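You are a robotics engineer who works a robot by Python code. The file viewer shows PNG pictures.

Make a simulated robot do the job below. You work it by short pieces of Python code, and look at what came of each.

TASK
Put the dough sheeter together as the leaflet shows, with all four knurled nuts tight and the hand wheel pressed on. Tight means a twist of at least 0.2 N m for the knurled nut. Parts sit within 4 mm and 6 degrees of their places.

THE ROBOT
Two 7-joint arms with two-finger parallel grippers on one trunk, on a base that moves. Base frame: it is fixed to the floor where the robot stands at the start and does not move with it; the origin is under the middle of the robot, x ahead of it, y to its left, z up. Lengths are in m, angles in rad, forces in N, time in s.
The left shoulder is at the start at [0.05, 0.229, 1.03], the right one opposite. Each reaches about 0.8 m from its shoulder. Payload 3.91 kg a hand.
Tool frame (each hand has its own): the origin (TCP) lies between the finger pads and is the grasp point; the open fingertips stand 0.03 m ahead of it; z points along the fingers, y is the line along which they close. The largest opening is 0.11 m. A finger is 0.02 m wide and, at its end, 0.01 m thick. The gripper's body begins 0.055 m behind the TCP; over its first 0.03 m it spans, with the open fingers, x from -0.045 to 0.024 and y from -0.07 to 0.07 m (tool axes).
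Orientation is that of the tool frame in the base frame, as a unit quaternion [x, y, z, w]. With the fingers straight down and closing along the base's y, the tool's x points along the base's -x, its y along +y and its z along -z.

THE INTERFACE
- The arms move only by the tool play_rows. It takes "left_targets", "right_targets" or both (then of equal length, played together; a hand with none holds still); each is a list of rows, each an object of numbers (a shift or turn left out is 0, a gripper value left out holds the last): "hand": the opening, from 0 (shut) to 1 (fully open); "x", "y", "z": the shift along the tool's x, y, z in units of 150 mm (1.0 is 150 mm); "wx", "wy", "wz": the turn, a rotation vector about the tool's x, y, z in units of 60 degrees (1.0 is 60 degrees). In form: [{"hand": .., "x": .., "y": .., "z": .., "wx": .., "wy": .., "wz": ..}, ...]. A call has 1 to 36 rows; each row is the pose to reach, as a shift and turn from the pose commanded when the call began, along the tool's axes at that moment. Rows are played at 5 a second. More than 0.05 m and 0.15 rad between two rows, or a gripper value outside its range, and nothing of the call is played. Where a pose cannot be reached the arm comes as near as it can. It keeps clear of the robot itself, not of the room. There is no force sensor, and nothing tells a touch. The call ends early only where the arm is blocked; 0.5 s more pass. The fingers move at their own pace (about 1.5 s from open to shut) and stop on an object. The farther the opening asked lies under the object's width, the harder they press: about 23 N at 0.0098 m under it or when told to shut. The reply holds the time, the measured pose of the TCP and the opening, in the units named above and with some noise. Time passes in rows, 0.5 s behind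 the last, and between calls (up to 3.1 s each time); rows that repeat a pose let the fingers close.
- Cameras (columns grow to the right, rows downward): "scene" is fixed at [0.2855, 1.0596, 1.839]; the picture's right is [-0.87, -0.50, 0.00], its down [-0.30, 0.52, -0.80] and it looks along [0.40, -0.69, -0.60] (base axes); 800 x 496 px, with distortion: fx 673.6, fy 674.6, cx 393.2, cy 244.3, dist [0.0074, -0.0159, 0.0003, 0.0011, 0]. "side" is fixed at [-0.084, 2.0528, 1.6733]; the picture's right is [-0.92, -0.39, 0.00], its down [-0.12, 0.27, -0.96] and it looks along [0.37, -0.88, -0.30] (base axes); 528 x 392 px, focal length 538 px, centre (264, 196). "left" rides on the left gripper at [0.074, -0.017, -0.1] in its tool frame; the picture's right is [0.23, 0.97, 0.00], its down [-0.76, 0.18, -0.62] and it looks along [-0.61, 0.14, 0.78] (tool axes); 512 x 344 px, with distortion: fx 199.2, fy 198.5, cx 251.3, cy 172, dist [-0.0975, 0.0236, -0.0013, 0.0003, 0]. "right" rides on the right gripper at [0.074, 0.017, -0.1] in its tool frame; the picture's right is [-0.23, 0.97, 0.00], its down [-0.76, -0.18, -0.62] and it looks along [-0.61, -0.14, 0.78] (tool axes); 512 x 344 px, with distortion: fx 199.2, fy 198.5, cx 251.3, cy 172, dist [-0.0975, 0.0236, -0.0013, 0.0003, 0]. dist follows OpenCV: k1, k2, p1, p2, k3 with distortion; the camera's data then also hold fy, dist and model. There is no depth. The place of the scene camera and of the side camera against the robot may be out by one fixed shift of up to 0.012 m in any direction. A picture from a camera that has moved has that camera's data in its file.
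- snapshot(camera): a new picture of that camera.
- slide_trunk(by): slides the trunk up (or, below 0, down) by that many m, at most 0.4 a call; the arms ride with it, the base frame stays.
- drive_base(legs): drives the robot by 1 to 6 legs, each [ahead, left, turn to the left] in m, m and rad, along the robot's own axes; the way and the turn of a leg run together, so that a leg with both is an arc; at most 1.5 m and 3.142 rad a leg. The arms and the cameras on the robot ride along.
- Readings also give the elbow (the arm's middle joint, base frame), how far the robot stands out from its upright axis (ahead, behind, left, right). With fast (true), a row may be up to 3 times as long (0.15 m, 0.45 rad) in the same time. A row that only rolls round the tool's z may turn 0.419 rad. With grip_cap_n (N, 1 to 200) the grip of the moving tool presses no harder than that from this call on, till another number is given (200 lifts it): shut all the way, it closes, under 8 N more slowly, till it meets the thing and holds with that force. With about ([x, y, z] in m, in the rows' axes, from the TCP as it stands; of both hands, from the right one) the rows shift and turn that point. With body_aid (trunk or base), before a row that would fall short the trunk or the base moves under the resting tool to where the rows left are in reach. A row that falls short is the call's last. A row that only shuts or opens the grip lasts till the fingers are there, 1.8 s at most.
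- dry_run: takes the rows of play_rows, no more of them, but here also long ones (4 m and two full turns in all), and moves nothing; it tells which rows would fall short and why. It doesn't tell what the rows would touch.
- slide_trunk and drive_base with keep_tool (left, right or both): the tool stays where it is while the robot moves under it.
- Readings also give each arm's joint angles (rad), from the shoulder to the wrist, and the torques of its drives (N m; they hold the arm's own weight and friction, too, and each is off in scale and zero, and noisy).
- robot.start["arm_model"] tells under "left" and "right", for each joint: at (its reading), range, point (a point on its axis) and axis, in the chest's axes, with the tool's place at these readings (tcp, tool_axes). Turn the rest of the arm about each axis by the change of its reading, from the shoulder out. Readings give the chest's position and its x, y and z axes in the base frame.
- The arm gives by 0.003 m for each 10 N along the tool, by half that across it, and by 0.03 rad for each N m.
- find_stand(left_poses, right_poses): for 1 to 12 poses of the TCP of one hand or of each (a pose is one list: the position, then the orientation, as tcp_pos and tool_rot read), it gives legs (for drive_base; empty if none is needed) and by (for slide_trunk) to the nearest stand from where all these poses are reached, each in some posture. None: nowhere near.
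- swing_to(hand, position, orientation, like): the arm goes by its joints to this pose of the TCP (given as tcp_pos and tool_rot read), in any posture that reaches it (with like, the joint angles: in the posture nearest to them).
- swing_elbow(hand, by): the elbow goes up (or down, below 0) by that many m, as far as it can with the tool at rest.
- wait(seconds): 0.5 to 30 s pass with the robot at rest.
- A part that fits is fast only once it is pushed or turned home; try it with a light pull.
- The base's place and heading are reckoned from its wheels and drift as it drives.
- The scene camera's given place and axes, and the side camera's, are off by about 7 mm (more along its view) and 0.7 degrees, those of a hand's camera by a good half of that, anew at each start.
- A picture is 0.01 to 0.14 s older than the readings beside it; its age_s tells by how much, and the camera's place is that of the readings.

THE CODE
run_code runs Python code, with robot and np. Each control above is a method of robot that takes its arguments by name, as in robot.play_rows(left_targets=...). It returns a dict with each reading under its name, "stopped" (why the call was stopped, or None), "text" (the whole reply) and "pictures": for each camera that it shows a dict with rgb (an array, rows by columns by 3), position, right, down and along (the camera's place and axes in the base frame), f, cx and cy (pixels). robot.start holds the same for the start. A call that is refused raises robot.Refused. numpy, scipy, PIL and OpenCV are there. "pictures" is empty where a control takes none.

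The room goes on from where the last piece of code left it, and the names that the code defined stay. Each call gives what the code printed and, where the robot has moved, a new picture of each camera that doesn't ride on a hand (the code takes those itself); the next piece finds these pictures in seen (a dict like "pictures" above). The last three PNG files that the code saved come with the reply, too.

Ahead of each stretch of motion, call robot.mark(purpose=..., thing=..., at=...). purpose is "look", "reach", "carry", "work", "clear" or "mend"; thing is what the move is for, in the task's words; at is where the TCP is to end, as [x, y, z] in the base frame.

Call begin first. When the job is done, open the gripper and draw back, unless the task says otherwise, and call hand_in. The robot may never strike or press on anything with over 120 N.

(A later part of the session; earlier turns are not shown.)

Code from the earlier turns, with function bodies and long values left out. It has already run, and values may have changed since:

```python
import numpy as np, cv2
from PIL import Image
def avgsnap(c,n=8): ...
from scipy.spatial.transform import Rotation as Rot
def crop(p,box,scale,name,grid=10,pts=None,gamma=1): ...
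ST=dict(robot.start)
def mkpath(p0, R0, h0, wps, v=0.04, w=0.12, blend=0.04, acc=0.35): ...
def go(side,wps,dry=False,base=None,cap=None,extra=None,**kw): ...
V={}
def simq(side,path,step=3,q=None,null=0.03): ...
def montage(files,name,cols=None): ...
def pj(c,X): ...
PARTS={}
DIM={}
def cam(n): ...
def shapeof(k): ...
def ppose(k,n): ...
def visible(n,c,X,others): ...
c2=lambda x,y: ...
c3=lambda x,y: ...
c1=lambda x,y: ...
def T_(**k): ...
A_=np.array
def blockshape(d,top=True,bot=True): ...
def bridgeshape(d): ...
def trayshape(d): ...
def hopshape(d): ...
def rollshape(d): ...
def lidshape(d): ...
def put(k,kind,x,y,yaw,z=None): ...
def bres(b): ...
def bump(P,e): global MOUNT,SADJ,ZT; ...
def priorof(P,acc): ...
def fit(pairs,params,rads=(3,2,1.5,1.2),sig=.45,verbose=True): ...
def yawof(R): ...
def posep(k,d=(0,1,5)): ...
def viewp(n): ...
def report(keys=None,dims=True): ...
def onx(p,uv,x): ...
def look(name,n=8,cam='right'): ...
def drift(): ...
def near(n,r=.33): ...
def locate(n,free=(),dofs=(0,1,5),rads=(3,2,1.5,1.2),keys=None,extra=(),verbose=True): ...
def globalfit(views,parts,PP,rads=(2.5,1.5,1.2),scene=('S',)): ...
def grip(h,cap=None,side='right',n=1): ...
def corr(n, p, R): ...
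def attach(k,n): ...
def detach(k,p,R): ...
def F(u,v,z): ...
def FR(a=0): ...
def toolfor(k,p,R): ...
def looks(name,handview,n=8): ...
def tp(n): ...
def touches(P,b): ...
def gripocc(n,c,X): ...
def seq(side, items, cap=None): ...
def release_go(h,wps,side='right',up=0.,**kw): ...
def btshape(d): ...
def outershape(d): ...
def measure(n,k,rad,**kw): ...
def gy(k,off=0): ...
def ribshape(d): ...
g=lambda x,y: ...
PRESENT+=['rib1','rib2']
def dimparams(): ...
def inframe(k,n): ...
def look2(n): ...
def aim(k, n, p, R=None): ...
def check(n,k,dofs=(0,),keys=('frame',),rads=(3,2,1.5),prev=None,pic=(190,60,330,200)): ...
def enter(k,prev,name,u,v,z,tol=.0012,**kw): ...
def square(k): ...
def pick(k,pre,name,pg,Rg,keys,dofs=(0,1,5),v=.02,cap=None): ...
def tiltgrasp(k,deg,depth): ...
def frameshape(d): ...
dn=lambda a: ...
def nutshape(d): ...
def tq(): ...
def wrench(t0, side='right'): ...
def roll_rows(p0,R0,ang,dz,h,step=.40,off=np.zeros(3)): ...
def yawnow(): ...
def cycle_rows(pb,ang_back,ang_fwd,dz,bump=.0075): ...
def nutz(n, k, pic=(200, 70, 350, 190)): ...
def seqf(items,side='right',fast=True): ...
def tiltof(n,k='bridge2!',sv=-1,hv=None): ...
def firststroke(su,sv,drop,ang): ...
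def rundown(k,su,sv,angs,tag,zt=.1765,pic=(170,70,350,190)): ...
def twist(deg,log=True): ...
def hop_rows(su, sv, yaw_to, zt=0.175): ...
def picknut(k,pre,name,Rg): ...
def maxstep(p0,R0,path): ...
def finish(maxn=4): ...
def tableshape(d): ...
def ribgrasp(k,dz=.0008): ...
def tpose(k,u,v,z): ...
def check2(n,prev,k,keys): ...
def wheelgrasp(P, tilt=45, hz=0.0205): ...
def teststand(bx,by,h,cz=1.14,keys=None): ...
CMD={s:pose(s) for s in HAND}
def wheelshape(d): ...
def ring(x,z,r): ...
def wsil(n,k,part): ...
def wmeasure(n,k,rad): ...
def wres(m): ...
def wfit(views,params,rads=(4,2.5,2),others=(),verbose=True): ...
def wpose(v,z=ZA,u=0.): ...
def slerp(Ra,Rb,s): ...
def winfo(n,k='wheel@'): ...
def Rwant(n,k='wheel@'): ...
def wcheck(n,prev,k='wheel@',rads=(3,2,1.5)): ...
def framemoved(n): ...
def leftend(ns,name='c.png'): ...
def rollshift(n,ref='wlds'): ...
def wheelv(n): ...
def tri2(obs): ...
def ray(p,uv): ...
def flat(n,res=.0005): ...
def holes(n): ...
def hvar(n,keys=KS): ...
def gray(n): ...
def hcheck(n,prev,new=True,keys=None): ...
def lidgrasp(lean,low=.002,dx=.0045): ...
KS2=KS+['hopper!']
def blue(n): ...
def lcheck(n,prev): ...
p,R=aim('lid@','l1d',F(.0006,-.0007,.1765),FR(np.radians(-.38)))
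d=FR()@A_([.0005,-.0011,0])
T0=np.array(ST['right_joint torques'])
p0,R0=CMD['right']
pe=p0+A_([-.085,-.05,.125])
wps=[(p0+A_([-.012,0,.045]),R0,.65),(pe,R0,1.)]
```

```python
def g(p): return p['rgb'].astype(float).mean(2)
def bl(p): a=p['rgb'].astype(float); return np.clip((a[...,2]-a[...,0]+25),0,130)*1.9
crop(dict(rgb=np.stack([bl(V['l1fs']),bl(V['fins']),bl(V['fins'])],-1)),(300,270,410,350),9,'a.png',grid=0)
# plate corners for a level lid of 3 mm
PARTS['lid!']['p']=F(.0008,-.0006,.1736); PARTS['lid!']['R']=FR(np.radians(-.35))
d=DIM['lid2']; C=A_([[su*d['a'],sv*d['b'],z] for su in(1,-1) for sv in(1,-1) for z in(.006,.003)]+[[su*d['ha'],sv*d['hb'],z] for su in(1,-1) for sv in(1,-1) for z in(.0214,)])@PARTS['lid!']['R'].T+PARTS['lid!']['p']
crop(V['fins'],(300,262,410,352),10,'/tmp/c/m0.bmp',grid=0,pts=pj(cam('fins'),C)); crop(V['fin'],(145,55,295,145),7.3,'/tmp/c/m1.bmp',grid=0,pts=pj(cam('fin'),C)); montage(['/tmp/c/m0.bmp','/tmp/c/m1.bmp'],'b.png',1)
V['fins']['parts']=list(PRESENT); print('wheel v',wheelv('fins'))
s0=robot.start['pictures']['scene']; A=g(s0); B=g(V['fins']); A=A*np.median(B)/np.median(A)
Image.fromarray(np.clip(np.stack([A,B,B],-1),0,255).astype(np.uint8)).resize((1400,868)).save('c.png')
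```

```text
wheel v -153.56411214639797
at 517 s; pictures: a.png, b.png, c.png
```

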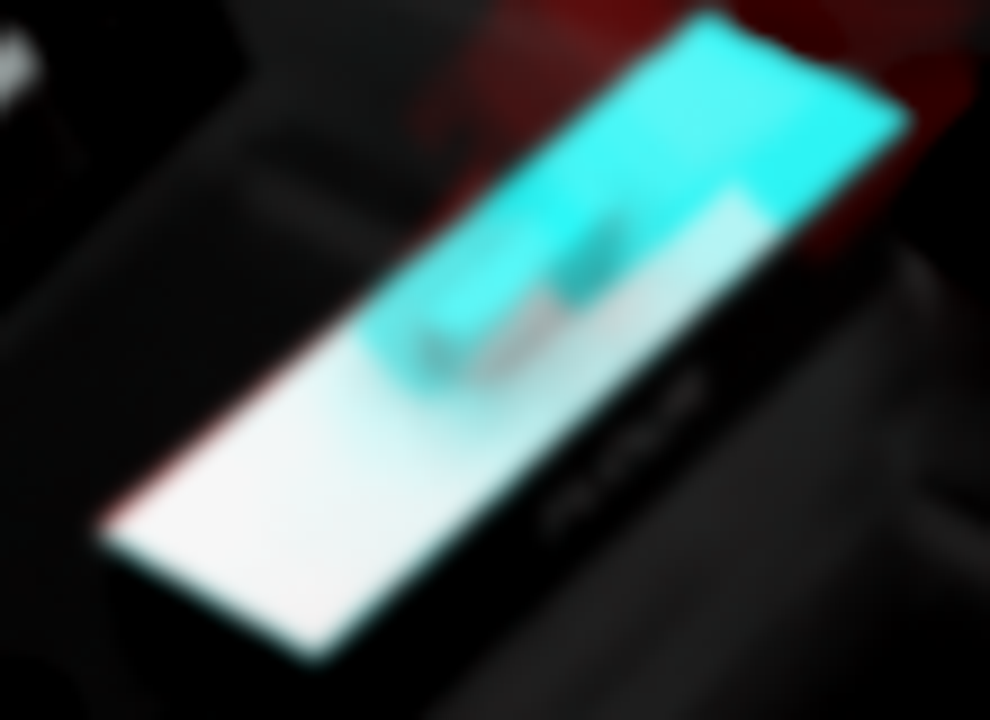

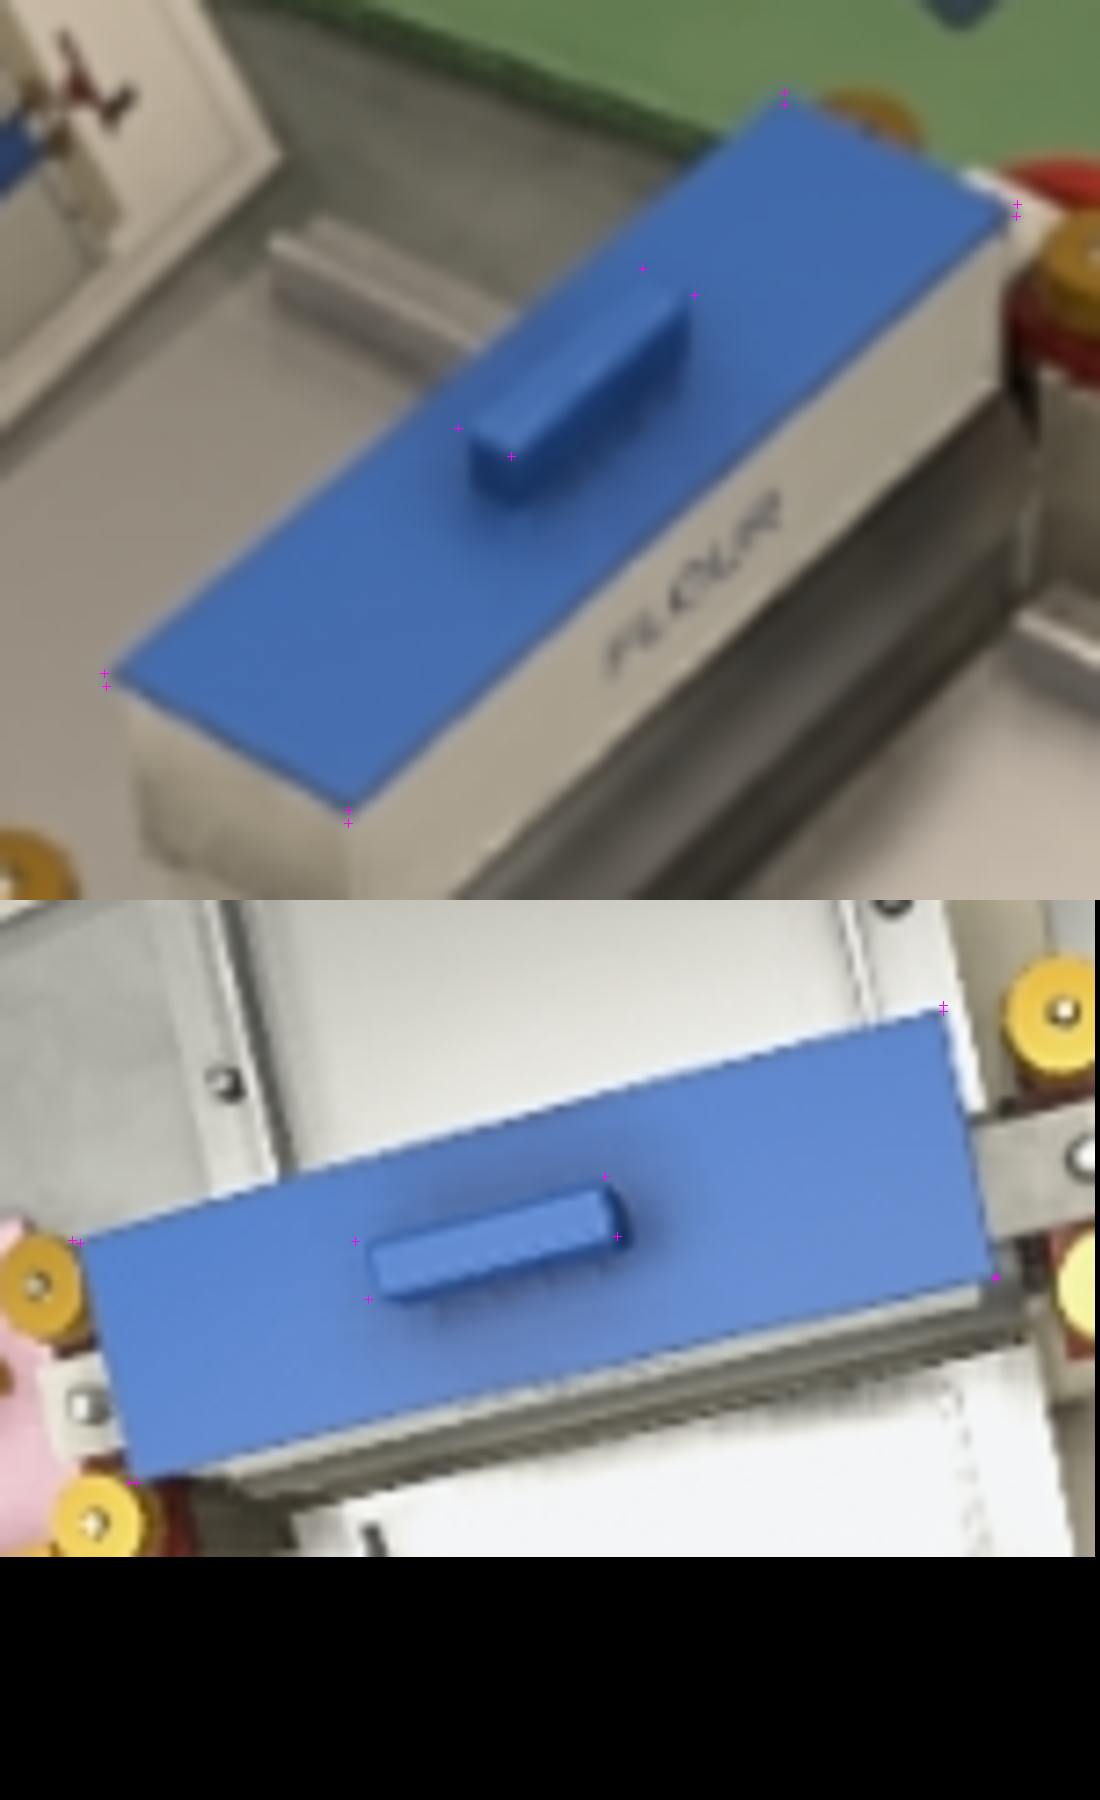

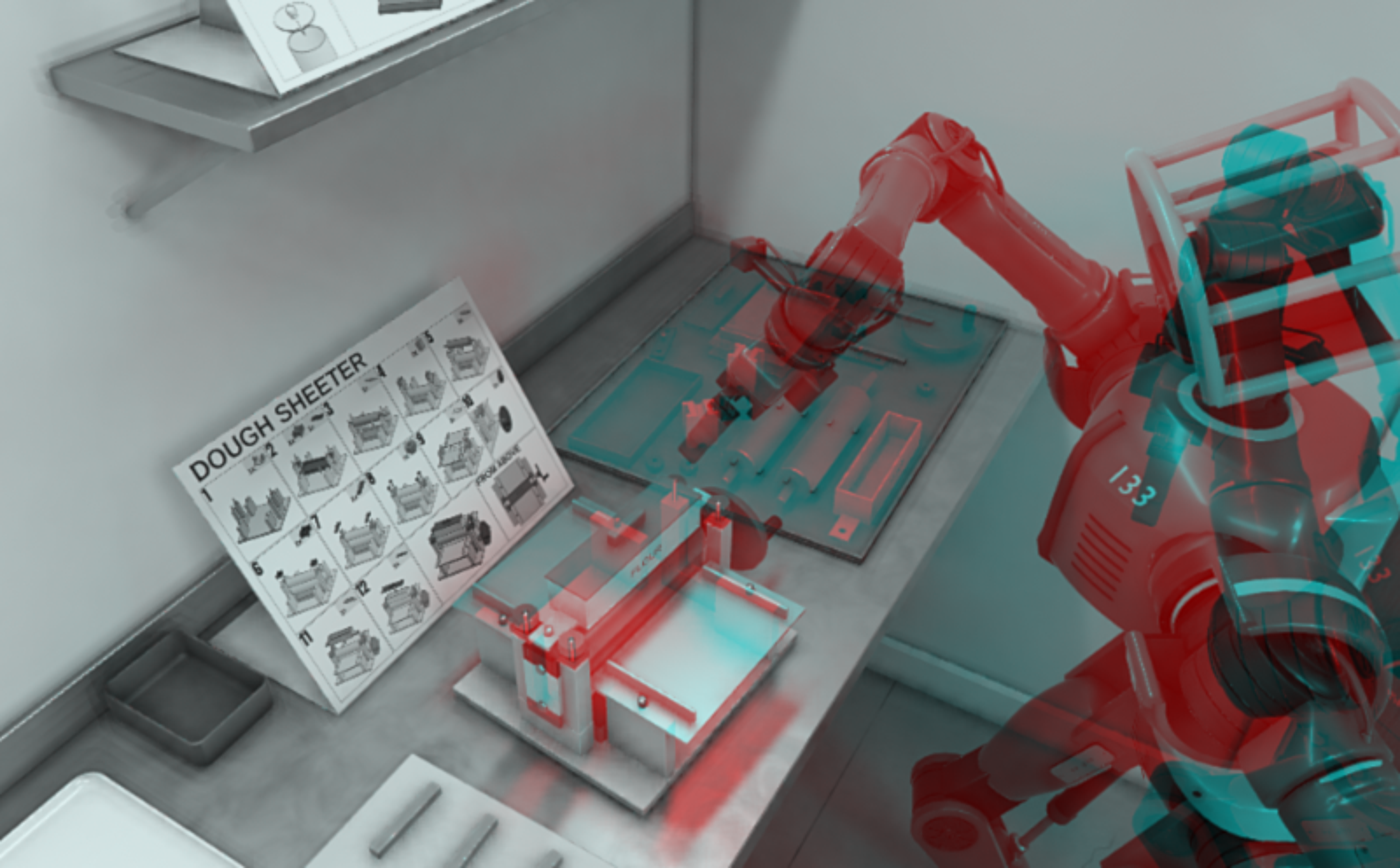

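Request:
hand_in()

```text
Handed in.
```

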